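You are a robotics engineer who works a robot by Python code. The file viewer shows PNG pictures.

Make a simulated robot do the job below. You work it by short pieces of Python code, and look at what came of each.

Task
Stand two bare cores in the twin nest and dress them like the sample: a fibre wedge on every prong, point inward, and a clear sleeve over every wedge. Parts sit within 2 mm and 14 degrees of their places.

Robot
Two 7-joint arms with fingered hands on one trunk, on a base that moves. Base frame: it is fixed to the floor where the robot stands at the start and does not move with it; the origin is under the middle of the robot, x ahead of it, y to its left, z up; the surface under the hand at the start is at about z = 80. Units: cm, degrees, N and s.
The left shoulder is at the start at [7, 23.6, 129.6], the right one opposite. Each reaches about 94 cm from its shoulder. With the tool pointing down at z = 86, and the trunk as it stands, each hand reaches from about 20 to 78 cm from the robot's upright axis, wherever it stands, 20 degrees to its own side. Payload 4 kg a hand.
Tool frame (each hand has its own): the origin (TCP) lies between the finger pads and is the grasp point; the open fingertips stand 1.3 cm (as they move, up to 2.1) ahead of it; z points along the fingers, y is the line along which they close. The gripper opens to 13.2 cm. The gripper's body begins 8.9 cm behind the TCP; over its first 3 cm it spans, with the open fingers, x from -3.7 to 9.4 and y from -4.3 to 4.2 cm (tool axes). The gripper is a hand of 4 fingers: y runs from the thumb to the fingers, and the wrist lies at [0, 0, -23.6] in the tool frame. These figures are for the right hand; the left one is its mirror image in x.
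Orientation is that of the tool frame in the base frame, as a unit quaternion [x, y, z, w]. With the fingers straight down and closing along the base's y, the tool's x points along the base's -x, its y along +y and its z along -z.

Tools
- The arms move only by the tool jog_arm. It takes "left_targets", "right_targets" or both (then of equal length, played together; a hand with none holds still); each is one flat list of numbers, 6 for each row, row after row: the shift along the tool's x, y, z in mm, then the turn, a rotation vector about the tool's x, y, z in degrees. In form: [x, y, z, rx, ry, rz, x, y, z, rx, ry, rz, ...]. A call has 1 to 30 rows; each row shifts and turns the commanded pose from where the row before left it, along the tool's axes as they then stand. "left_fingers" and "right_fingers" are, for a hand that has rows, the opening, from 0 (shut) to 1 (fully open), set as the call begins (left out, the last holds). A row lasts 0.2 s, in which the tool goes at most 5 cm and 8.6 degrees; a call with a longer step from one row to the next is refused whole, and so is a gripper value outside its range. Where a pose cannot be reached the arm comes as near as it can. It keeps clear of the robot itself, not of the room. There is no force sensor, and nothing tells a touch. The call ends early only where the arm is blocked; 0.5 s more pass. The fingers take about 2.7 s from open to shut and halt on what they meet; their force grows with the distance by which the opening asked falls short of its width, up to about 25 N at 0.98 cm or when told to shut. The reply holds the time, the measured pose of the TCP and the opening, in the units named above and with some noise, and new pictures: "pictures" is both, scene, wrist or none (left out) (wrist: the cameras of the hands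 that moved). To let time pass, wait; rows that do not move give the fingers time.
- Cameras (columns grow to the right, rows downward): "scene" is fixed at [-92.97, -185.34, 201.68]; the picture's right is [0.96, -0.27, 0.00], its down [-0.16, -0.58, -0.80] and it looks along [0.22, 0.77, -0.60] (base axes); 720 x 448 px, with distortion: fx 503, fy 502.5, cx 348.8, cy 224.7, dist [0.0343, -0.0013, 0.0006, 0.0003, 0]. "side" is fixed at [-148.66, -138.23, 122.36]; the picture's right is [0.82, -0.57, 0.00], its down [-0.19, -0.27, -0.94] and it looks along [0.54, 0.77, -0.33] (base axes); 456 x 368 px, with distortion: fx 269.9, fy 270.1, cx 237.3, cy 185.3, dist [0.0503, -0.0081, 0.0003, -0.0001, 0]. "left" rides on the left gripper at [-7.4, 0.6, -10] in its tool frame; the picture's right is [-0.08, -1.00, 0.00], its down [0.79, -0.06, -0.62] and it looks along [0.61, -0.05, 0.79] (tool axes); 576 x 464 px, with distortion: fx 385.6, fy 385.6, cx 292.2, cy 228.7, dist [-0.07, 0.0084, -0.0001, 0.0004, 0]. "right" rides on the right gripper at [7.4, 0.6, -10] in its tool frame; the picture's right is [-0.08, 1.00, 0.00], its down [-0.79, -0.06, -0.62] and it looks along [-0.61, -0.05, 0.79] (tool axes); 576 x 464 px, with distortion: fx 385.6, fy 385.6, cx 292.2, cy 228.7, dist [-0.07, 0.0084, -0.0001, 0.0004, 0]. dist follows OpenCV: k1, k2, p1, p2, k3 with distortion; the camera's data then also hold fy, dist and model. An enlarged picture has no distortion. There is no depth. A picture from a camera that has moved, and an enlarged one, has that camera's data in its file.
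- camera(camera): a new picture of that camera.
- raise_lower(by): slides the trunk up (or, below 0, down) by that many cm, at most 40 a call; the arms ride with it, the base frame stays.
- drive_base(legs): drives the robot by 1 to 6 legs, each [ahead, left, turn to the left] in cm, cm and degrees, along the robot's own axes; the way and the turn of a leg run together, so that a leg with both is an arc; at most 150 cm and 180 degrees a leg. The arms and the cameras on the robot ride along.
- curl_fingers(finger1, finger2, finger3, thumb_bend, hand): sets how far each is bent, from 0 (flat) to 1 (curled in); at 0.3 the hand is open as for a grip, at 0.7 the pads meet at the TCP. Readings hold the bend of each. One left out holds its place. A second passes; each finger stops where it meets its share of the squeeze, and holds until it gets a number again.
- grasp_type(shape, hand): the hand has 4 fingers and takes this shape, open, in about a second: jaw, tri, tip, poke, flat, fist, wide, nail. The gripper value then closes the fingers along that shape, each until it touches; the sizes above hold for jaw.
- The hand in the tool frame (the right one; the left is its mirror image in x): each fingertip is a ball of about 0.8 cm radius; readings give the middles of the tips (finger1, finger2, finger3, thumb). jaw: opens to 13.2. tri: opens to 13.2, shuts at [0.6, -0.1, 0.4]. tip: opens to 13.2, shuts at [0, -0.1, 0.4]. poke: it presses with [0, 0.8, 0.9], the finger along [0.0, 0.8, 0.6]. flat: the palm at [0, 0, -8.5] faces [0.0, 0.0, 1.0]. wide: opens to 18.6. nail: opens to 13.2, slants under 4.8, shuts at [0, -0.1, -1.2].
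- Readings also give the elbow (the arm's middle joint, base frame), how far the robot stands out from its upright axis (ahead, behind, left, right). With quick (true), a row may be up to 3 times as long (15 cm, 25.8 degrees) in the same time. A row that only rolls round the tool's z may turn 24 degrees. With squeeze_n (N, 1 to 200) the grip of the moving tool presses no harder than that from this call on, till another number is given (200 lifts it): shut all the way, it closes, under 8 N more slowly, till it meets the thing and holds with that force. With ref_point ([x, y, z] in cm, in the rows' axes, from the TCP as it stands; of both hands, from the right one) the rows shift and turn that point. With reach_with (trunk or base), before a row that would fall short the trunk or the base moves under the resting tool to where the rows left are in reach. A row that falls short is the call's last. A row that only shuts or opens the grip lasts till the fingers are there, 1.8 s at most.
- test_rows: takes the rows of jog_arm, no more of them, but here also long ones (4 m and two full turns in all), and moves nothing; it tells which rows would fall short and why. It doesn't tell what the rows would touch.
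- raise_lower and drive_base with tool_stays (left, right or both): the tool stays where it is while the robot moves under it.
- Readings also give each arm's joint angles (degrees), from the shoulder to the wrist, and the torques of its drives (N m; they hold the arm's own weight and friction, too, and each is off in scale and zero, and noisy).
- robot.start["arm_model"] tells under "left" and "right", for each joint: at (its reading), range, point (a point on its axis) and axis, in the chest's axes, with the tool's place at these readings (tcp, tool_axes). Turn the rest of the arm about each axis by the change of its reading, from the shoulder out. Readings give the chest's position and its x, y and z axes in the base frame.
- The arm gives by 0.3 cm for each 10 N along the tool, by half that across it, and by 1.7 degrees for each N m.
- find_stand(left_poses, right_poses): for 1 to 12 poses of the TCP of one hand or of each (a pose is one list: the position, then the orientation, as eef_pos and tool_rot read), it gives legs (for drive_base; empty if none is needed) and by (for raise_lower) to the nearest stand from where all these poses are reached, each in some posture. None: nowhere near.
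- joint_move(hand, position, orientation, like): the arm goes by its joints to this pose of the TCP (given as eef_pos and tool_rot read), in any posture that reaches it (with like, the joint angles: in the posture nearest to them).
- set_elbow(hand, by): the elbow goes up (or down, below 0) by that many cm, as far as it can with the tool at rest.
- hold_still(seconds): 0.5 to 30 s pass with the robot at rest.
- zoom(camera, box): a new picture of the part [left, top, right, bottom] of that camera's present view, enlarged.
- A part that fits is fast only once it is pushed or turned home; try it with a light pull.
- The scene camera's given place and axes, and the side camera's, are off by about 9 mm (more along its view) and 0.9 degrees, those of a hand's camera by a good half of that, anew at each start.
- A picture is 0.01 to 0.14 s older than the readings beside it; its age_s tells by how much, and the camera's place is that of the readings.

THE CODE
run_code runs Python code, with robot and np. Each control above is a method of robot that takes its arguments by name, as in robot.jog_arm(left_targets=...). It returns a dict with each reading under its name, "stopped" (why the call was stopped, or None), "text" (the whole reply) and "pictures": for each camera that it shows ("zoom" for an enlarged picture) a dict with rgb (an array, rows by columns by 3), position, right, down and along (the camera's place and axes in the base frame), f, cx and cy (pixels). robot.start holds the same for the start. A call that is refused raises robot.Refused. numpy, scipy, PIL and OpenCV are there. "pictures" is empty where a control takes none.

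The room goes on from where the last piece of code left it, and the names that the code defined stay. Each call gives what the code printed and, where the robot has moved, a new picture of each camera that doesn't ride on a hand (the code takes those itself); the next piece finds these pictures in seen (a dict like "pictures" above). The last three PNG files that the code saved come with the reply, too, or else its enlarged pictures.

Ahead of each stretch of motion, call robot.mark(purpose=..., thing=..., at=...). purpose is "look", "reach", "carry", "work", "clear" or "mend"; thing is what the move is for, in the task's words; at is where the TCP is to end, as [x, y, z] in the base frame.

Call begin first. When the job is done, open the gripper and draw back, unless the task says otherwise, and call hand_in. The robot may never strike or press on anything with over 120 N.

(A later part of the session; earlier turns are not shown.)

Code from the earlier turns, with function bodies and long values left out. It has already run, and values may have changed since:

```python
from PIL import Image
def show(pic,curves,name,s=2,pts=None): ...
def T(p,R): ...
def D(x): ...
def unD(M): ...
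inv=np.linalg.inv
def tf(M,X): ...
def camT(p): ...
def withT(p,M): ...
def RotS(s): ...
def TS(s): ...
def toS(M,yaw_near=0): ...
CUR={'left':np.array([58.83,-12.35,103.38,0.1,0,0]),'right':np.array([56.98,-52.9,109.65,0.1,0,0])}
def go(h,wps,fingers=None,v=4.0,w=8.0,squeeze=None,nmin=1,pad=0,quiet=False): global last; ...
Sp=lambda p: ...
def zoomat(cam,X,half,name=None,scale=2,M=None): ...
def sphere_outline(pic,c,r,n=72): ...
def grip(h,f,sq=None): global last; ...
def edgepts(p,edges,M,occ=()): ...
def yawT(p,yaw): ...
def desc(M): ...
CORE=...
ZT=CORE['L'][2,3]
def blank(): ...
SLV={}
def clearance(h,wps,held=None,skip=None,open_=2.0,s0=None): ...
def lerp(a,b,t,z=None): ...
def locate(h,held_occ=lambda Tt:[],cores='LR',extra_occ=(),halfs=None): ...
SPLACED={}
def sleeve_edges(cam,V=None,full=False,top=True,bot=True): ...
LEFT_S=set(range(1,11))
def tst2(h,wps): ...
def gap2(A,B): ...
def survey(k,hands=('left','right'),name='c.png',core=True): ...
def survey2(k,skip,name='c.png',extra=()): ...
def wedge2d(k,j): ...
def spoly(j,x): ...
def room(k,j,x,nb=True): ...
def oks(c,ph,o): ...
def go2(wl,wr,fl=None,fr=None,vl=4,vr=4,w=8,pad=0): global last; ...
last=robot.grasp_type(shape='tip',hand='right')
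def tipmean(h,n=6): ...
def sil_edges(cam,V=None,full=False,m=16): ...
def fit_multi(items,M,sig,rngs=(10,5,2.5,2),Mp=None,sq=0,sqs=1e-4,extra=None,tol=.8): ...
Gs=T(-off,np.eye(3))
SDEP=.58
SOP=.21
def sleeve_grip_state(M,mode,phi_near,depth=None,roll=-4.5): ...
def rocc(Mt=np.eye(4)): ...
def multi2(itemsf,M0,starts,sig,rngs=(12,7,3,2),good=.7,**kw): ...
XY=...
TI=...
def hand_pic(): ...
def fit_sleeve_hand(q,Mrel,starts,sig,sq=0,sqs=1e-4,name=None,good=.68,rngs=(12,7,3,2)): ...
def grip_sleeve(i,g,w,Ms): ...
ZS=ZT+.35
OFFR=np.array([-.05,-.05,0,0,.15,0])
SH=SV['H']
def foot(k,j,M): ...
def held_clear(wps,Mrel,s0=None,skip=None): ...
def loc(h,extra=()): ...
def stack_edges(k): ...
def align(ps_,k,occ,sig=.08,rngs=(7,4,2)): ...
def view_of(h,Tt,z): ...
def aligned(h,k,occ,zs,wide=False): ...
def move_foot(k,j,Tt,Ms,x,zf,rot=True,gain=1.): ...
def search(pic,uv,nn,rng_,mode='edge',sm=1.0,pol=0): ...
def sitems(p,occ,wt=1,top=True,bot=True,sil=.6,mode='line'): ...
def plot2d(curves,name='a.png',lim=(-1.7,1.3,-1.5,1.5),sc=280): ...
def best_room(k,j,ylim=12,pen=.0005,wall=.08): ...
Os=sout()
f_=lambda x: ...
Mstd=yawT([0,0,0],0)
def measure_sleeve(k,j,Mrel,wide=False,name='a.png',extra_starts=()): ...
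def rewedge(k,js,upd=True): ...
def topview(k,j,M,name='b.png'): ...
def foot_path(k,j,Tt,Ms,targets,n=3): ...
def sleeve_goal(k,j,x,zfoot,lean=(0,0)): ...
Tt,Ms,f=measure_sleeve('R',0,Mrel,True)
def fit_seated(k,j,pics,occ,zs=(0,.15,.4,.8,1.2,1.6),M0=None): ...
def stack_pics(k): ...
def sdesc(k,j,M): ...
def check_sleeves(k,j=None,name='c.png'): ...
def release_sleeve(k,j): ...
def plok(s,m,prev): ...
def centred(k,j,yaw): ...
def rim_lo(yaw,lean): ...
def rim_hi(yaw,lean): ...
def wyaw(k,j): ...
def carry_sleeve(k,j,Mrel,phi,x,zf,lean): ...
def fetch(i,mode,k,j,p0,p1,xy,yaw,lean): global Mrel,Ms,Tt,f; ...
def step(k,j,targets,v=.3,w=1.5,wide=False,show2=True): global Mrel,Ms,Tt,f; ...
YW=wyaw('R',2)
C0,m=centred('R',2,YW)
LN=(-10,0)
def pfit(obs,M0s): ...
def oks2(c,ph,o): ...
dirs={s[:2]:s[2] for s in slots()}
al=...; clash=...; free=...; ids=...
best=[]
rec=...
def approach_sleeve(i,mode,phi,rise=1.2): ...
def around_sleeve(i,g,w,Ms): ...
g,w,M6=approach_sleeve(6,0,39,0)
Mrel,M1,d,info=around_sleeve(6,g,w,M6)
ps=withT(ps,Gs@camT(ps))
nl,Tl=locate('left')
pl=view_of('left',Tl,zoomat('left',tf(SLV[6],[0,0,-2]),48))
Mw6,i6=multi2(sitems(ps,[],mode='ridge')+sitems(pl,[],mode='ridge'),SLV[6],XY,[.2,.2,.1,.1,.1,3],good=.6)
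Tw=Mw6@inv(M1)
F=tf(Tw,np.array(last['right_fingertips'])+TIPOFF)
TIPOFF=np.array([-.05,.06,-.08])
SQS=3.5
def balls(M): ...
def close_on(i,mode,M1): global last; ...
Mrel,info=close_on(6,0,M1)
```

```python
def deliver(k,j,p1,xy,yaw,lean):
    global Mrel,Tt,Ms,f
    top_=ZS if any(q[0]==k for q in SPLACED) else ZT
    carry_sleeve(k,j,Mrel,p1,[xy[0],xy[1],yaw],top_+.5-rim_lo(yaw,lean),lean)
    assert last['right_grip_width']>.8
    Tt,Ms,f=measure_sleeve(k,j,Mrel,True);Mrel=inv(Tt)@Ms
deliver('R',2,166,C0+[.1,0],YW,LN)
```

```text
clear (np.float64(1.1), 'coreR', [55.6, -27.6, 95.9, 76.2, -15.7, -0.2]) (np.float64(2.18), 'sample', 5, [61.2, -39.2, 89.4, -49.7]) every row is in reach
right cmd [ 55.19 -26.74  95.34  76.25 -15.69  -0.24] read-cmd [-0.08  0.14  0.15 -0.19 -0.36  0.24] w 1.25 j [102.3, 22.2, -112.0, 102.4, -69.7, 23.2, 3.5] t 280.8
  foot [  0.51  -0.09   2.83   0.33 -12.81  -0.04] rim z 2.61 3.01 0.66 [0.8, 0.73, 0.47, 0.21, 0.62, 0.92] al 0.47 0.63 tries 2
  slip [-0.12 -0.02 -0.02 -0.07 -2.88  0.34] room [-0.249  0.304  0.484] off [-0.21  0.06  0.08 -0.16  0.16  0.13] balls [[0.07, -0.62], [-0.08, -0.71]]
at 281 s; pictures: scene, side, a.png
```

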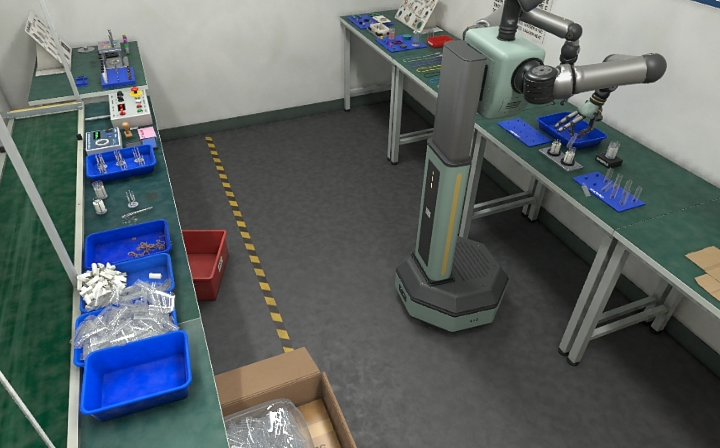

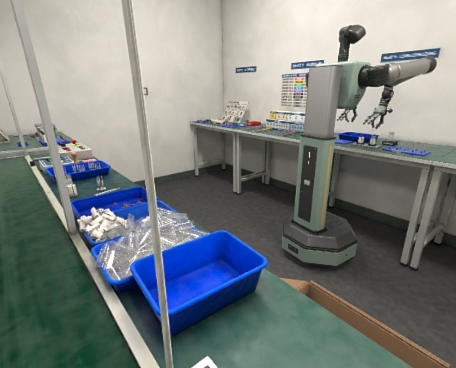

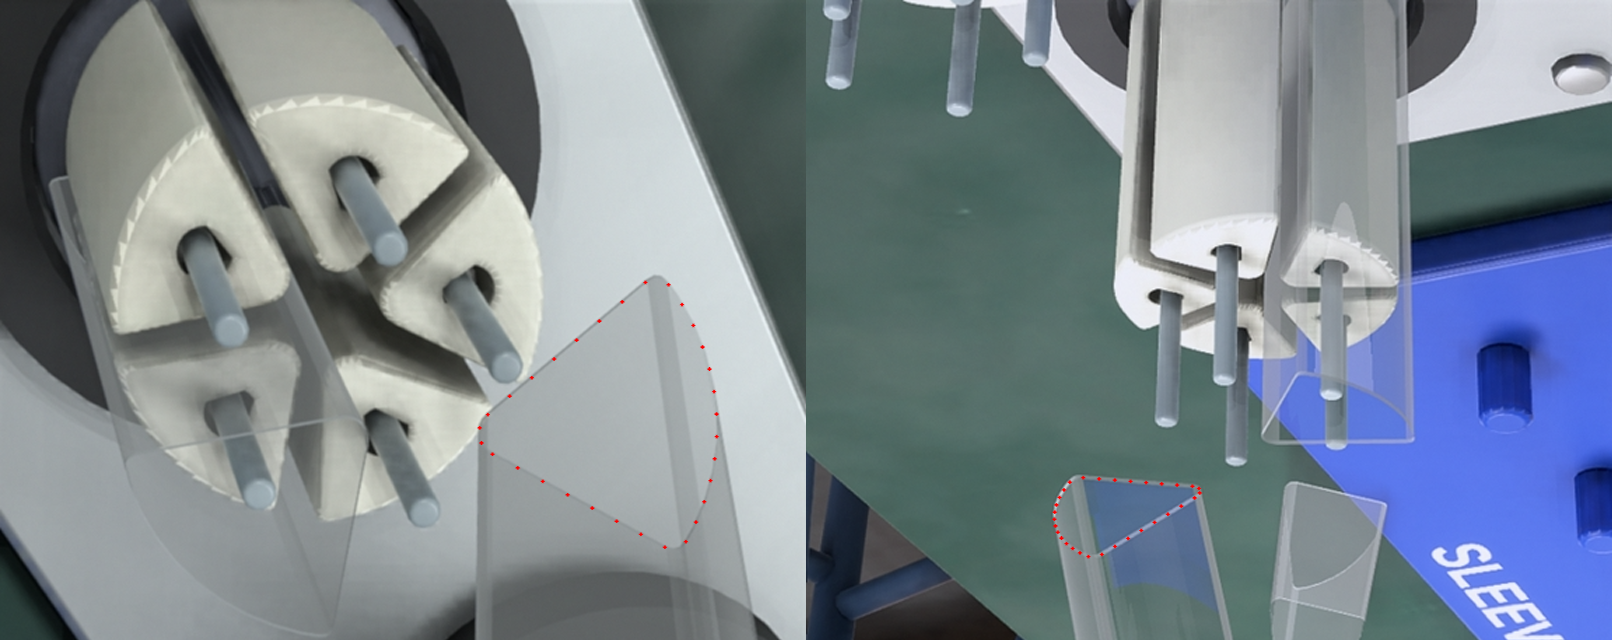

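```python
LN=(-9,0);zl_=-rim_lo(YW,LN);print(zl_,rim_hi(YW,LN))
step('R',2,[(C0[0]+.1,C0[1],2.3,YW,*LN),(C0[0]-.04,C0[1],zl_+.2,YW,*LN)],v=.45,w=2.5);rewedge('R',[1,2,3]);print(centred('R',2,YW))
```

```text
0.15246257121989526 0.13021863103254905
  foot [-0.18  0.08  0.27  0.27 -8.16  0.02] rim z 0.13 0.39 0.72 [0.95, 0.7, 0.73, 0.52, 0.74, 0.68] al 0.48 0.6 tries 1
  slip [ 0.03  0.03  0.01 -0.    0.76 -0.08] room [-0.077  0.045 -0.061] off [-0.13 -0.03 -0.    0.05  0.25  0.08] balls [[-0.06, -0.68], [-0.11, -0.74]]
  wedge 1 [ 0.   -0.01 -1.7   7.96  0.12  0.37] [0.56, 0.49]
  wedge 2 [ 0.07 -0.01 -1.71 -0.91  1.04 -0.42] [0.67, 0.65]
  wedge 3 [-0.04 -0.03 -1.69 -0.64 -0.28 -0.62] [0.72, 0.73]
(array([ 0.029, -0.017]), array([0.129, 0.074, 0.137]))
at 283 s; pictures: scene, side, a.png, b.png
```

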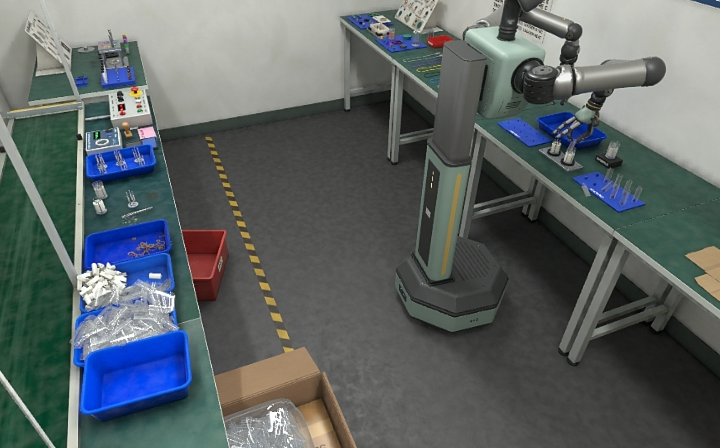

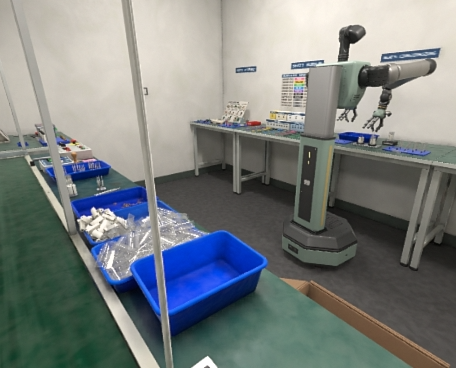

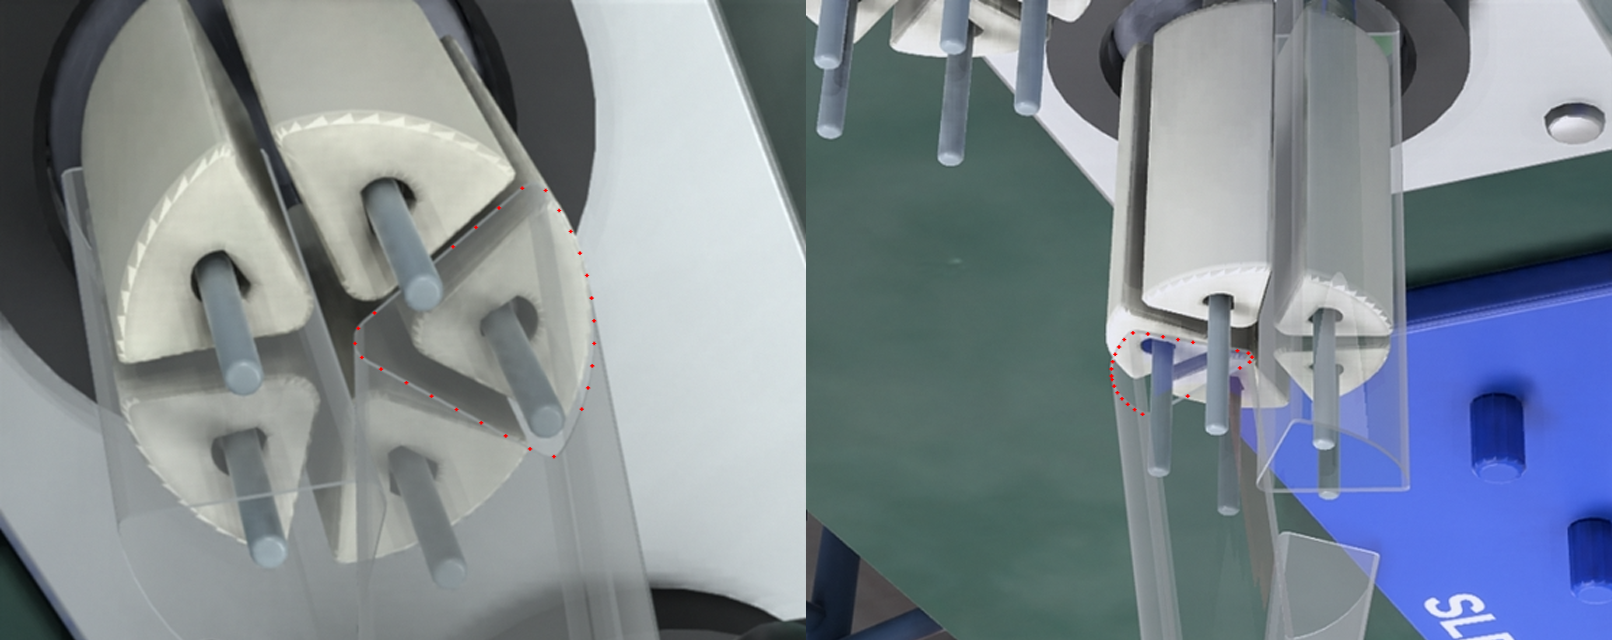

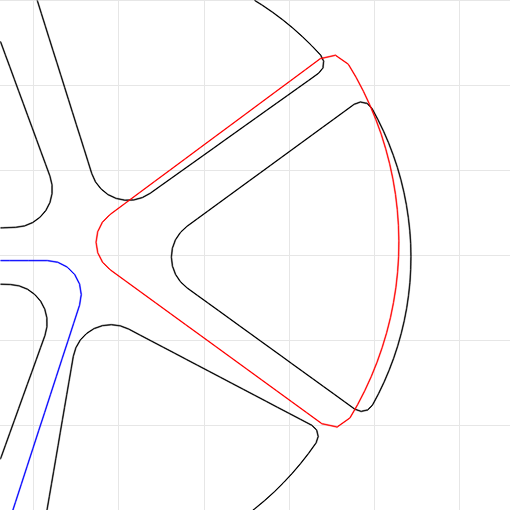

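```python
def align_foot(k,j,xy,z,tol=.05,n=4):
    for it in range(n):
        e=np.array(xy)-f[:2]
        if np.abs(e).max()<tol: return True
        step(k,j,[(*(f[:2]+e*.85),z,*f[3:])],v=.3)
    return np.abs(np.array(xy)-f[:2]).max()<tol*1.3
C0,m=centred('R',2,0)
ok=align_foot('R',2,C0+[-.03,0],.25);print(ok)
if ok: step('R',2,[(C0[0]-.02,C0[1],0,*f[3:]),(C0[0]+.03,C0[1],-.25,*f[3:])],v=.15)
```

```text
foot [-0.07  0.01  0.3   0.33 -8.12 -0.01] rim z 0.16 0.42 0.73 [0.97, 0.68, 0.73, 0.71, 0.67, 0.54] al 0.49 0.64 tries 1
  slip [-0.    0.01  0.01 -0.02  0.01 -0.01] room [0.031 0.037 0.052] off [-0.09 -0.04  0.04  0.13  0.29  0.12] balls [[-0.07, -0.69], [-0.11, -0.75]]
  foot [-0.04 -0.02  0.25  0.3  -8.15 -0.06] rim z 0.11 0.36 0.57 [0.95, 0.68, 0.23, 0.41, 0.19, 0.53] al 0.48 0.57 tries 1
  slip [ 0.   -0.02 -0.03  0.06 -0.02 -0.01] room [0.062 0.032 0.098] off [-0.06 -0.06  0.06  0.1   0.28  0.12] balls [[-0.05, -0.67], [-0.1, -0.72]]
True
  foot [ 0.01 -0.01 -0.25  0.52 -7.98  0.28] rim z -0.38 -0.13 0.77 [0.97, 0.66, 0.79, 0.71, 0.74, 0.67] al 0.39 0.58 tries 1
  slip [ 0.    0.01  0.04 -0.35  0.28  0.04] room [0.116 0.078 0.114] off [-0.04 -0.1   0.03  0.29  0.17  0.11] balls [[-0.05, -0.69], [-0.1, -0.77]]
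at 286 s; pictures: scene, side, a.png, b.png
```

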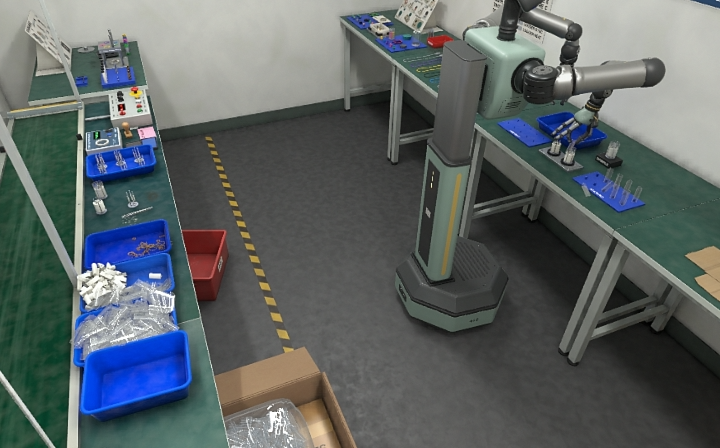

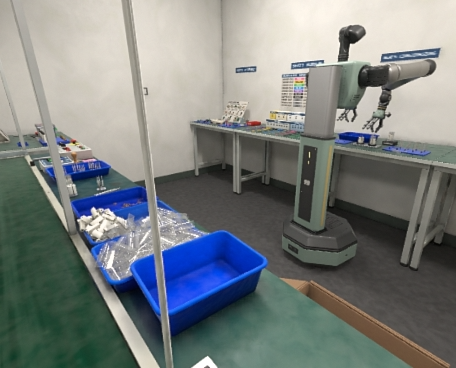

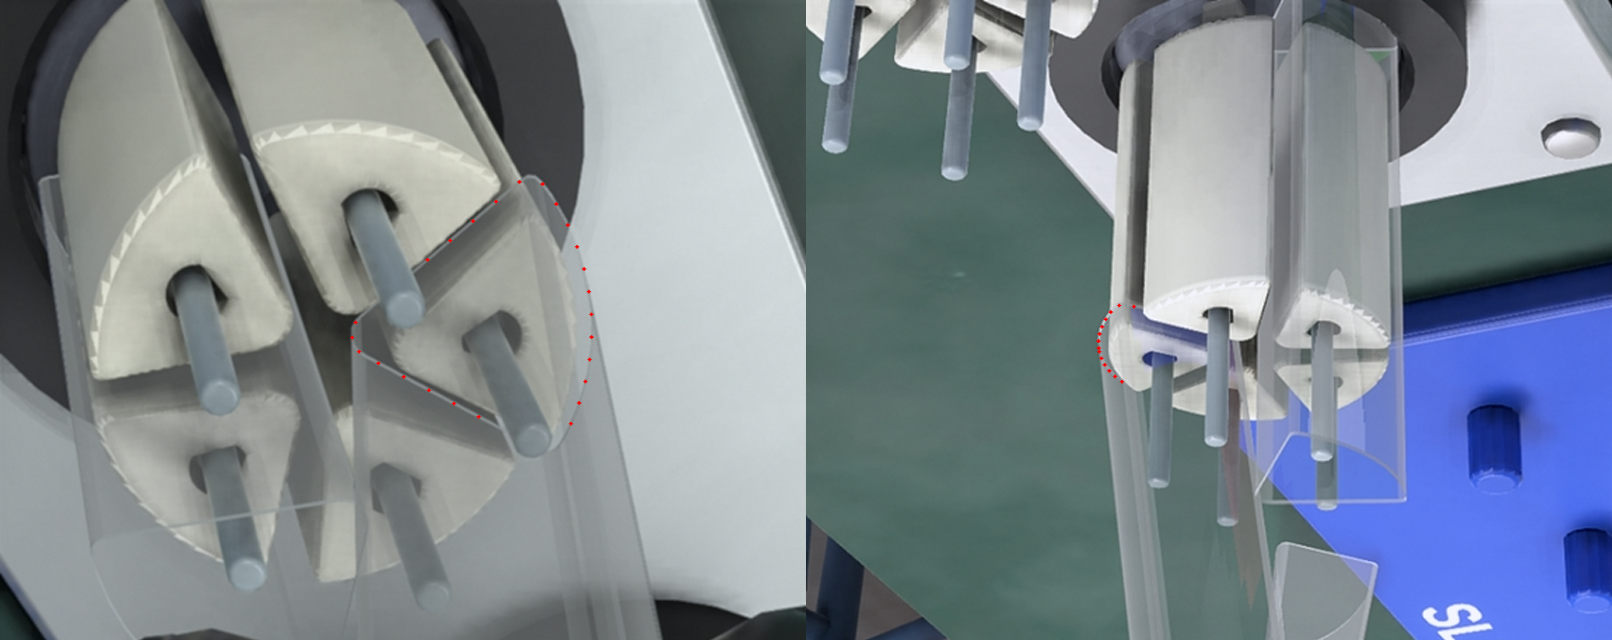

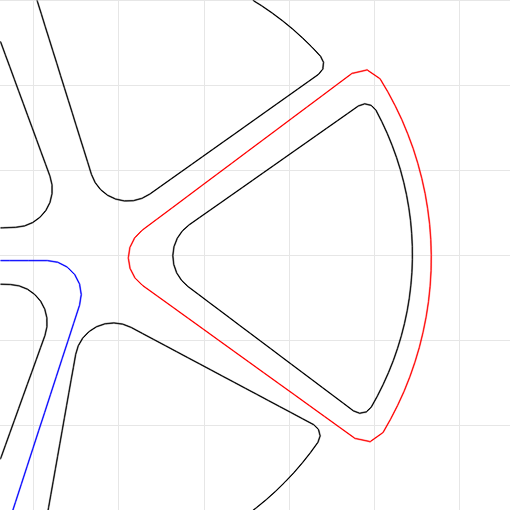

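```python
def slide_down(k,j,x=-.02,yaw=0):
    dep=-balls(inv(Tt)@Ms)[:,2].min();zr=2.05+1.2+dep-SH
    step(k,j,[(f[0]*.6+x*.4,f[1]*.6,-.6,f[3]*.8+yaw*.2,f[4]*.4,f[5]*.4),(x,0,-1.1,f[3]*.3+yaw*.7,0,0),(x,0,zr,yaw,0,0)],v=.35,w=2,wide=True,show2=False)
slide_down('R',2)
```

```text
foot [ 0.02 -0.01 -2.52  0.2  -0.11 -0.25] rim z -2.52 -2.51 0.62 [0.69, 0.26, 0.55, 0.71, 0.52, 0.65] al 0.31 0.55 tries 1
  slip [-0.01  0.06  0.05  0.13 -0.24  0.11] room [0.12  0.07  0.128] off [-0.05 -0.01 -0.02  0.38  0.3   0.23] balls [[-0.11, -0.76], [-0.16, -0.81]]
at 288 s; pictures: scene, side, a.png
```

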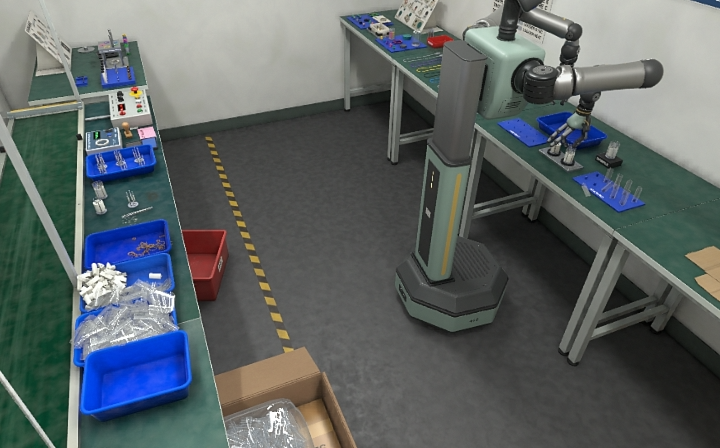

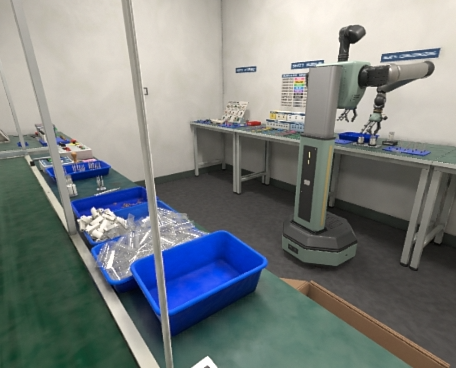

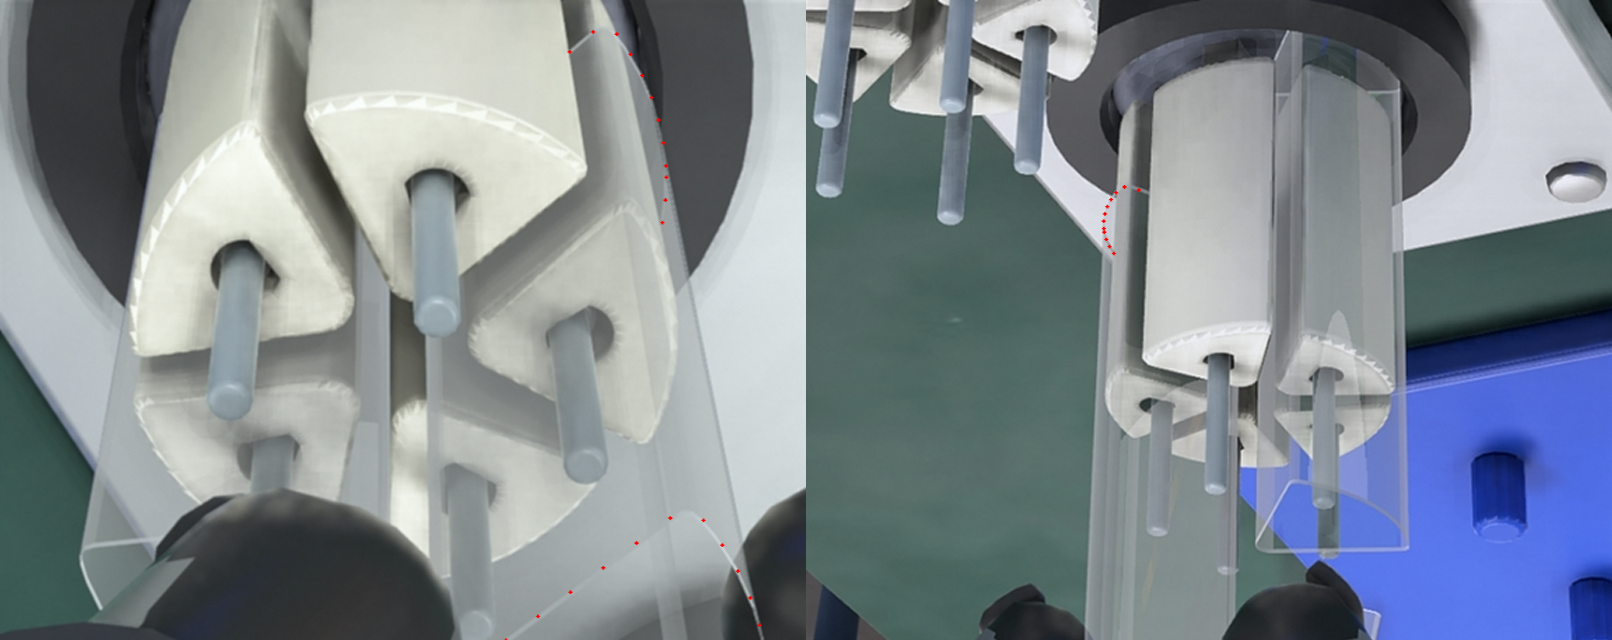

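```python
release_sleeve('R',2);rewedge('R',range(5))
```

```text
right width 2.83 tips [0.0, 2.19, 0.49] [0.02, -2.39, 0.32] None t 289.9
SLEEVE ('R', 2) top [-0.04 -0.02 -0.07] foot [-0.05  0.03] yaw -2.1 0.6 [0.56, 0.24, 0.67, 0.68, 0.48, 0.9]
   other ('R', 0) top [-0.02  0.05 -0.05] foot [0.04 0.06] yaw 0.5 0.5
  wedge 0 [ 0.04  0.   -1.7  -0.32 -0.09  0.18] [0.39, 0.57]
  wedge 1 [-0.   -0.01 -1.69  8.34 -0.39  0.6 ] [0.42, 0.55]
  wedge 2 [ 0.01 -0.01 -1.71 -1.67 -1.74 -0.67] [0.47, 0.46]
  wedge 3 [-0.02 -0.02 -1.68 -0.7   0.08 -0.2 ] [0.69, 0.52]
  wedge 4 [-0.01 -0.02 -1.69  2.9  -0.32 -0.08] [0.64, 0.66]
at 290 s; pictures: scene, side, c.png
```

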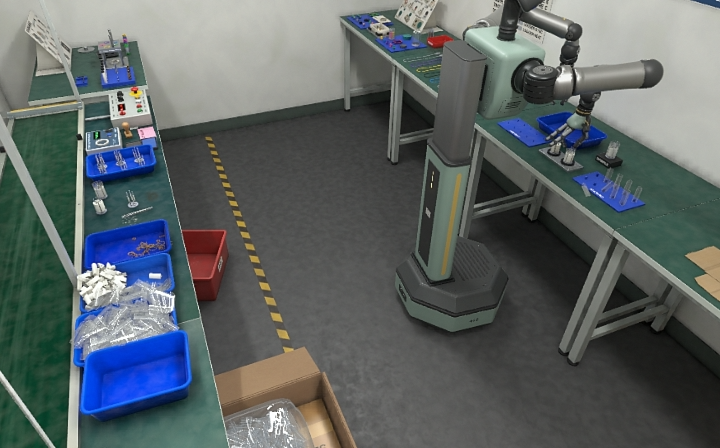

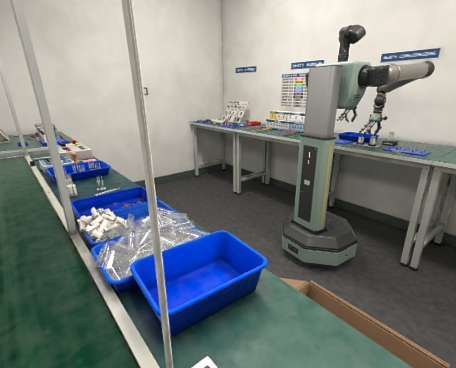

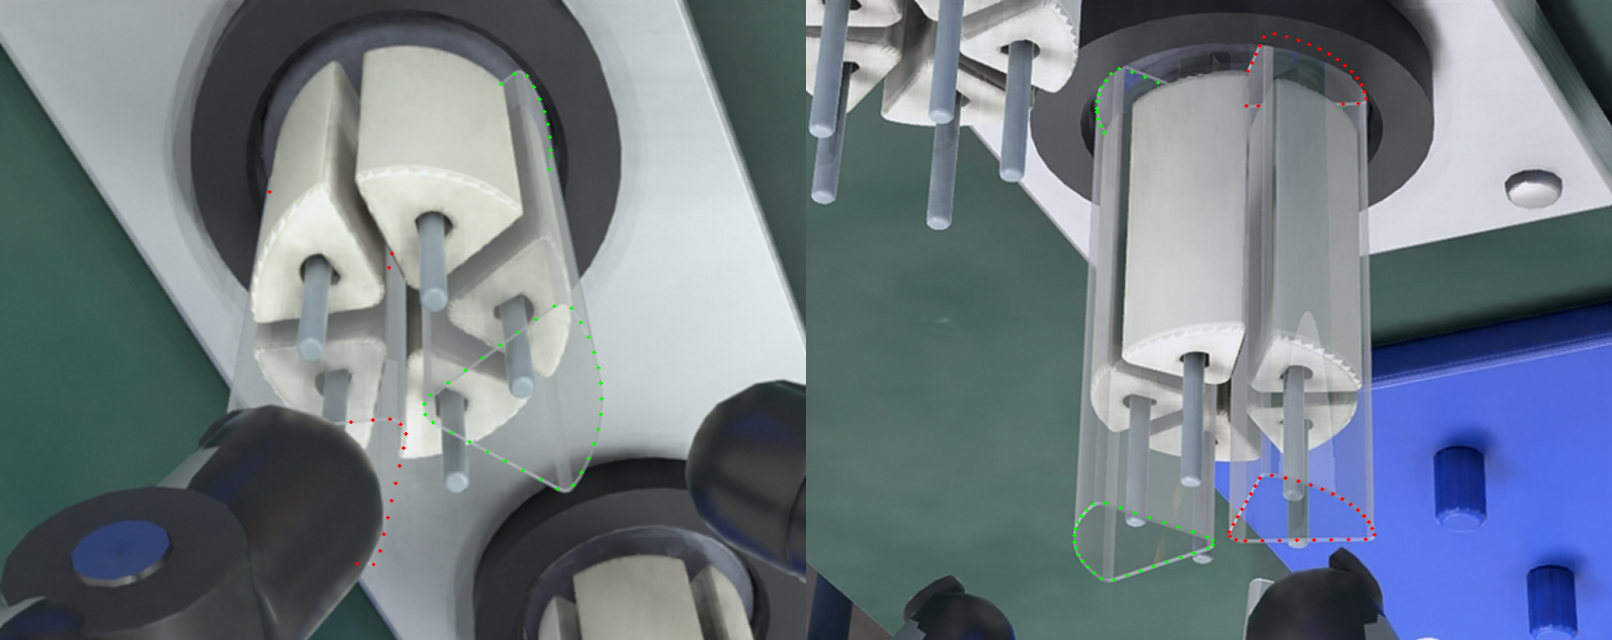

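```python
def pick(i,mode,phi):
    global Mrel
    g,w,M=approach_sleeve(i,mode,phi);_,M1,d,info=around_sleeve(i,g,w,M);assert info['inl']>.45
    Mrel,info=close_on(i,mode,M1);assert info['inl']>.45 and last['right_grip_width']>.9 and np.abs(balls(Mrel)[:,1]).max()<.16
    Mrel=Mrel@T([0,0,-.65],np.eye(3))@D(np.r_[0,0,0,0,-.6*np.degrees(np.arctan2(np.diff(balls(Mrel)[:,2])[0],np.diff(balls(Mrel)[:,0])[0])+(0 if mode else np.pi)*np.sign(-np.diff(balls(Mrel)[:,2])[0]+1e-9))*0,0])@T([0,0,.65],np.eye(3))
def lean_of(d,th): return (th*np.cos(np.radians(d)),th*np.sin(np.radians(d)))
YW=6.;C0,m=centred('R',1,YW);print(C0,m);LN=lean_of(25,11)
pick(5,1,238)
deliver('R',1,274,C0+[.5,0],YW,LN);topview('R',1,Ms,'c.png')
```

```text
[-0.044 -0.005] [0.116]
clear (np.float64(0.81), 's5', 1, [57.3, -59.7, 89.6, 148.5]) every row is in reach
right cmd [ 57.35 -59.71  89.65 148.46  -4.65   0.  ] read-cmd [ 0.08  0.12  0.16  0.29  0.05 -0.26] w 2.78 j [107.8, 60.1, -129.6, 105.3, -69.0, 1.0, -106.1] t 294.0
sleeve 5 [-0.12  0.13 -0.07 -0.26 -0.    0.05] 0.7
clear (np.float64(0.77), 's4', 3, [57.2, -59.8, 87.3, 148.5])
before closing [0.06 0.01 0.11] {'inl': 0.67, 'per': [(0.79, 62), (0.48, 62), (0.78, 32)], 'sq': 0.0}
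  pinch line: lateral [0.07 0.06] depth 0.48 radial -0.06
right width 1.33 tips [-0.07, 1.36, 0.57] [-0.07, -1.7, 0.4] None t 296.4
in hand [ 0.04 -0.05  0.09  0.09  0.52 -2.41] 0.7 balls [[-1.54, 0.05, -0.61], [1.52, 0.17, -0.66]]
then    [-0.06 -0.02 -0.01  0.13 -1.46 -0.29] 0.66 balls [[-1.59, 0.06, -0.58], [1.56, 0.2, -0.69]] 1.15
Traceback (most recent call last):
  File "code170", line 8, in <module>
    pick(5,1,238)
    ~~~~^^^^^^^^^
  File "code170", line 4, in pick
    Mrel,info=close_on(i,mode,M1);assert info['inl']>.45 and last['right_grip_width']>.9 and np.abs(balls(Mrel)[:,1]).max()<.16
                                         ^^^^^^^^^^^^^^^^^^^^^^^^^^^^^^^^^^^^^^^^^^^^^^^^^^^^^^^^^^^^^^^^^^^^^^^^^^^^^^^^^^^^^^
AssertionError
at 297 s; pictures: scene, side, b.png
```

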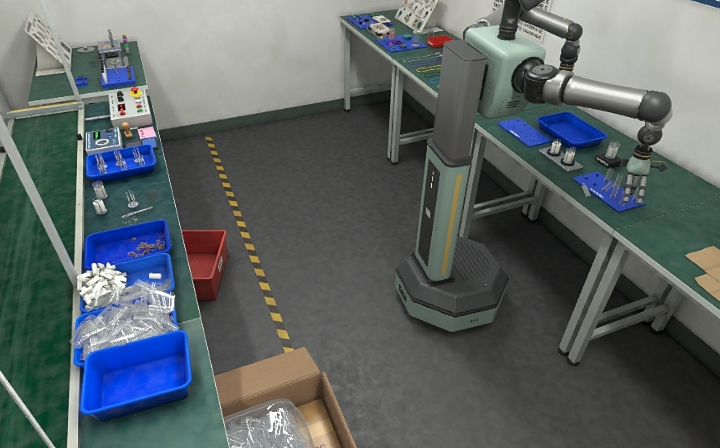

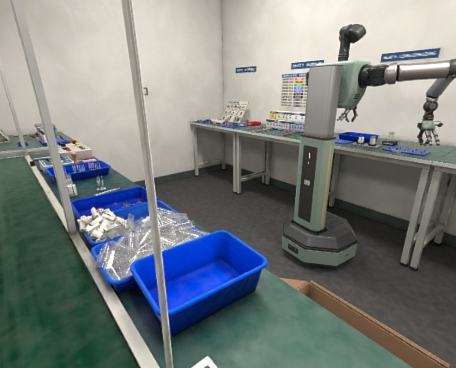

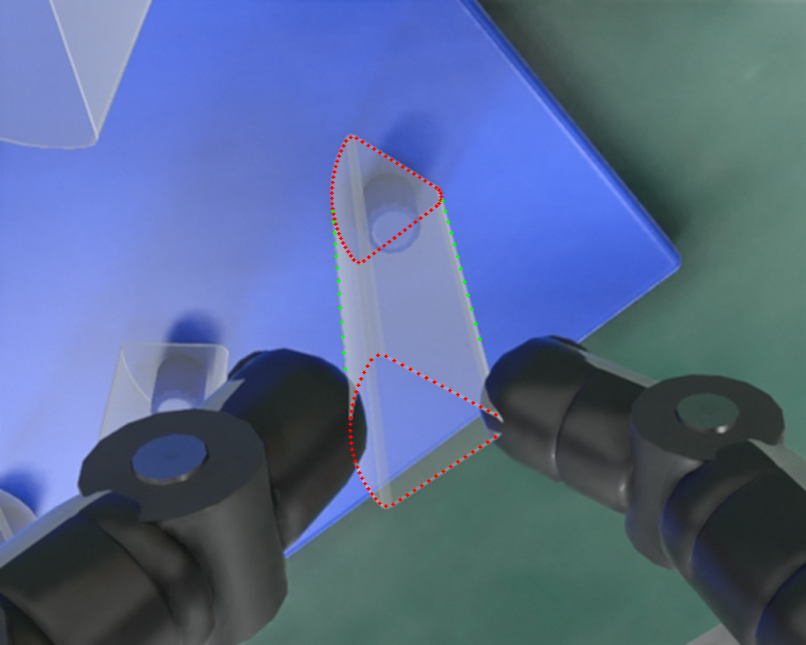

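```python
def grip_dev(M):
    b=balls(M);ia=np.argmin(b[:,0]);A,B=b[ia],b[1-ia];la=np.degrees(np.arctan2(B[1]-A[1],B[0]-A[0]))
    return round(np.degrees(np.arctan2(A[1],-.77-A[0]))+la,1),round(np.degrees(np.arctan2(B[1],B[0]+1.15))-la,1)
def pick(i,mode,phi):
    global Mrel
    g,w,M=approach_sleeve(i,mode,phi);_,M1,d,info=around_sleeve(i,g,w,M);assert info['inl']>.45
    Mrel,info=close_on(i,mode,M1);print('dev',grip_dev(Mrel));assert info['inl']>.45 and last['right_grip_width']>.9 and np.abs(grip_dev(Mrel)).max()<11
print(grip_dev(Mrel))
deliver('R',1,274,C0+[.5,0],YW,LN);topview('R',1,Ms,'c.png')
```

```text
(np.float64(6.6), np.float64(1.6))
clear (np.float64(1.1), 'coreR', [54.7, -27.1, 96.0, 192.1, -16.0, 2.9]) (np.float64(1.86), 's4', 1, [57.2, -59.7, 89.4, 148.6]) every row is in reach
right cmd [ 54.47 -24.11  95.41 192.84 -16.21   2.98] read-cmd [-0.08  0.17  0.28 -0.09  0.28 -0.14] w 1.23 j [113.3, -0.7, -120.8, 110.8, -69.8, 9.8, -86.8] t 302.2
  foot [ 0.56 -0.07  2.92  5.19 11.67  5.23] rim z 2.73 3.13 0.57 [0.83, 0.45, 0.0, 0.41, 0.54, 0.74] al 0.38 0.62 tries 1
  slip [ 0.09 -0.02  0.01 -0.34  2.01 -0.85] room [-0.348] off [-0.08  0.15  0.16  0.19  0.36  0.05] balls [[0.04, -0.52], [0.21, -0.74]]
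at 302 s; pictures: scene, side, a.png, c.png
```

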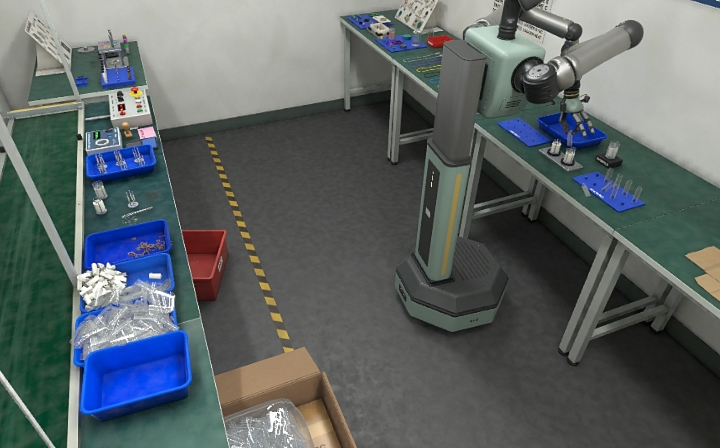

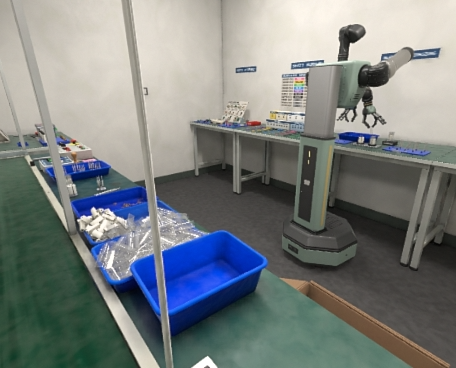

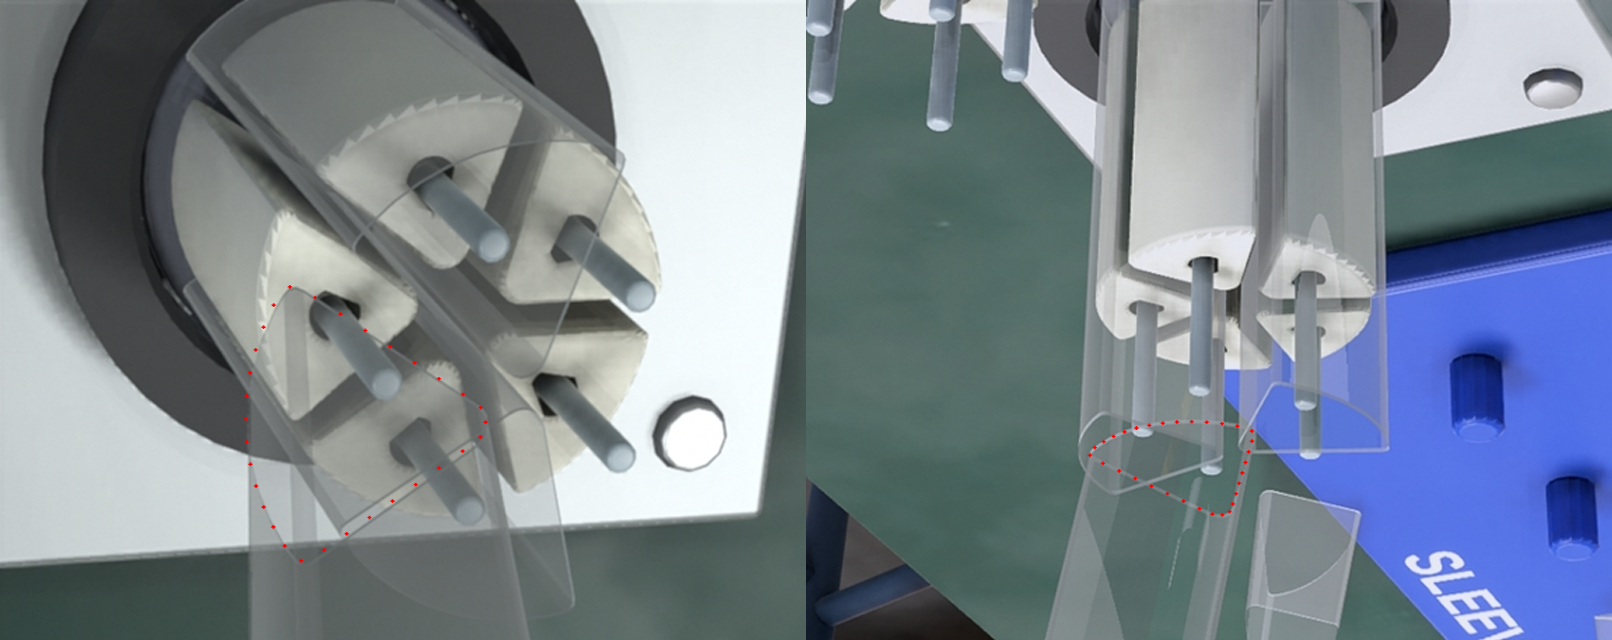

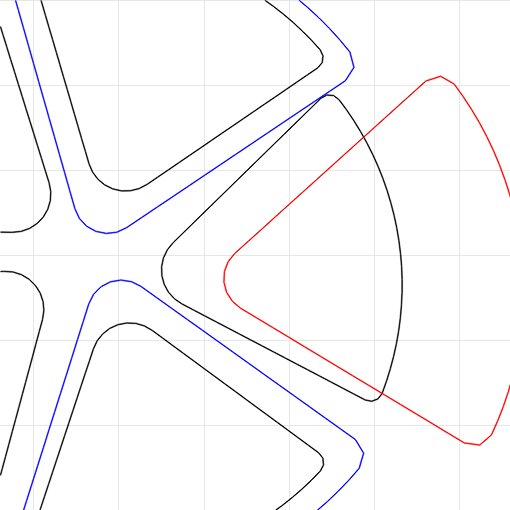

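```python
def nb_gap(k,j,x,y,yaw):
    S_=spoly(j,[x,y,yaw]);o=[]
    for d in(-1,1):
        q=(k,(j+d)%5)
        if q in SPLACED: o.append(round(gap2(S_,tf(inv(CORE[k])@SPLACED[q],np.c_[Os,np.zeros(len(Os))])[:,:2]),2))
    return o
print(nb_gap('R',1,.48,0,YW),nb_gap('R',1,.48,-.03,YW))
step('R',1,[(.48,-.02,2.4,YW,*LN),(.48,-.02,1.85,YW,*LN),(.36,0,1.6,YW,*LN)],v=.3,w=2)
```

```text
[np.float64(0.22), np.float64(0.2)] [np.float64(0.19), np.float64(0.22)]
  foot [ 0.11 -0.02  1.52  5.68 10.6   5.14] rim z 1.33 1.71 0.72 [0.84, 0.76, 0.56, 0.61, 0.81, 0.68] al 0.35 0.59 tries 1
  slip [ 0.02  0.02 -0.05 -0.36  0.67 -0.28] room [-0.007] off [-0.07 -0.02  0.11  0.21  0.33  0.11] balls [[0.02, -0.62], [0.19, -0.67]]
at 305 s; pictures: scene, side, a.png, b.png
```

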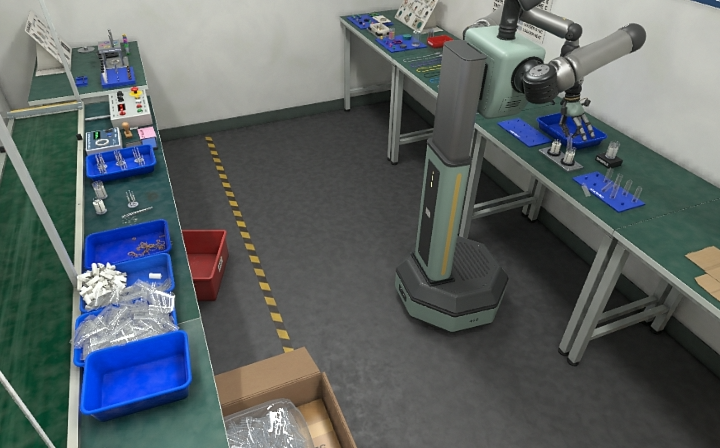

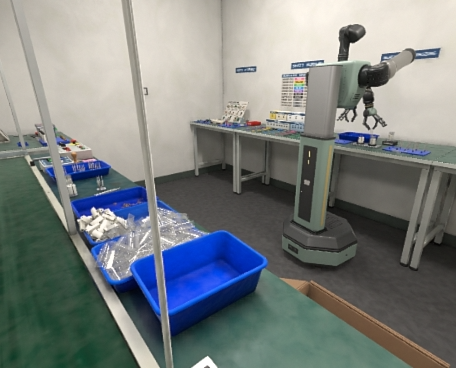

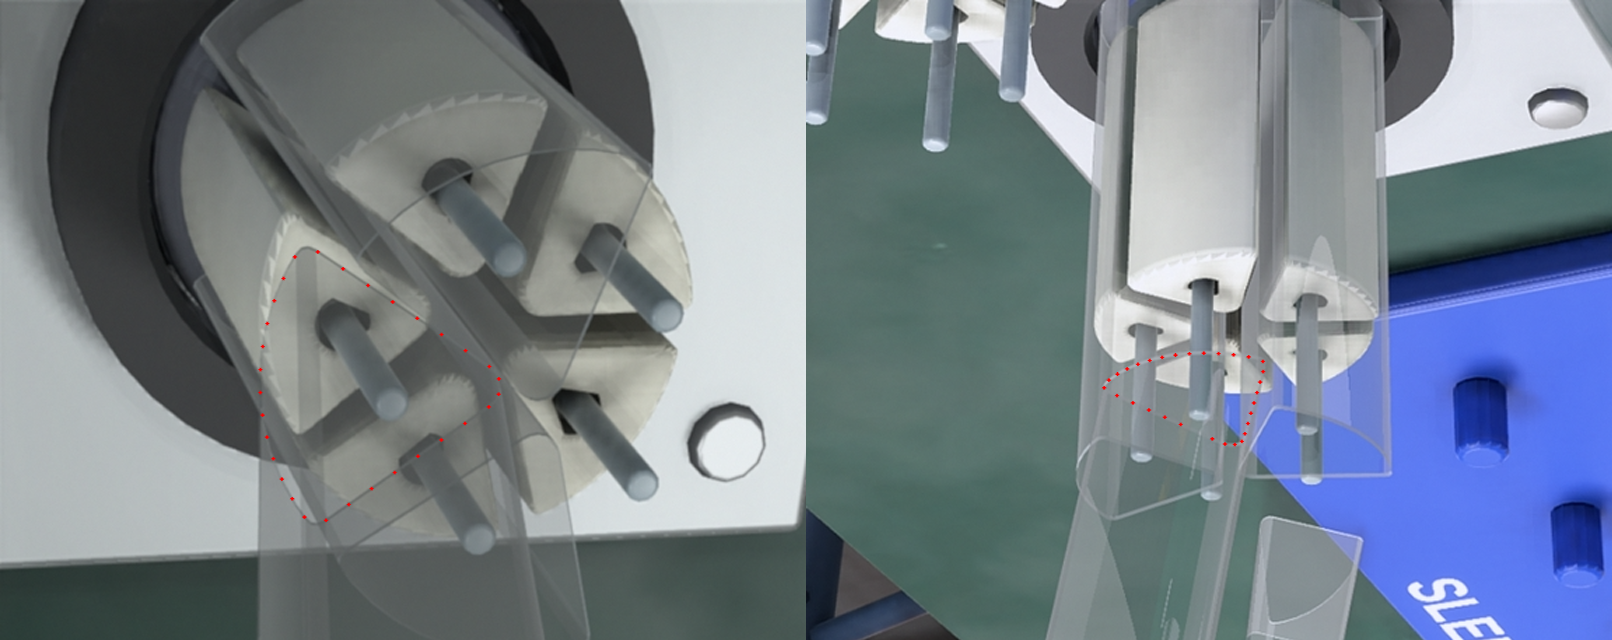

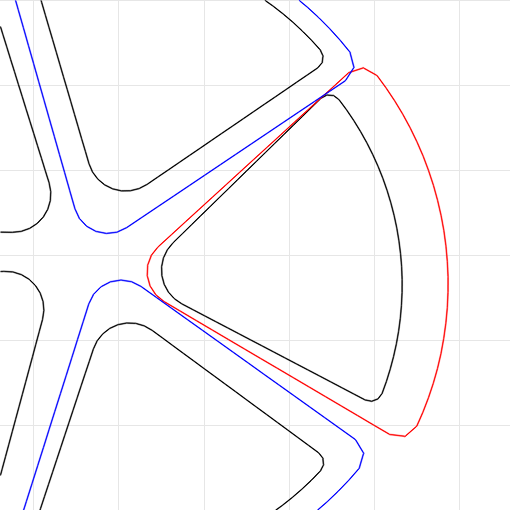

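```python
step('R',1,[(.05,.04,1.0,YW,*f[4:]),(.0,.09,.36,YW,*f[4:])],v=.3,w=2);rewedge('R',[1]);topview('R',1,Ms)
```

```text
foot [ 0.06  0.11  0.34  5.5  10.58  4.97] rim z 0.16 0.53 0.62 [0.87, 0.56, 0.45, 0.47, 0.65, 0.6] al 0.38 0.57 tries 1
  slip [ 0.01 -0.05  0.03  0.29 -0.02 -0.64] room [-0.037] off [-0.12  0.02  0.07  0.36  0.33  0.21] balls [[0.05, -0.65], [0.26, -0.71]]
  wedge 1 [ 0.   -0.03 -1.69  5.75 -0.04  0.2 ] [0.59, 0.39]
at 307 s; pictures: scene, side, a.png, b.png
```

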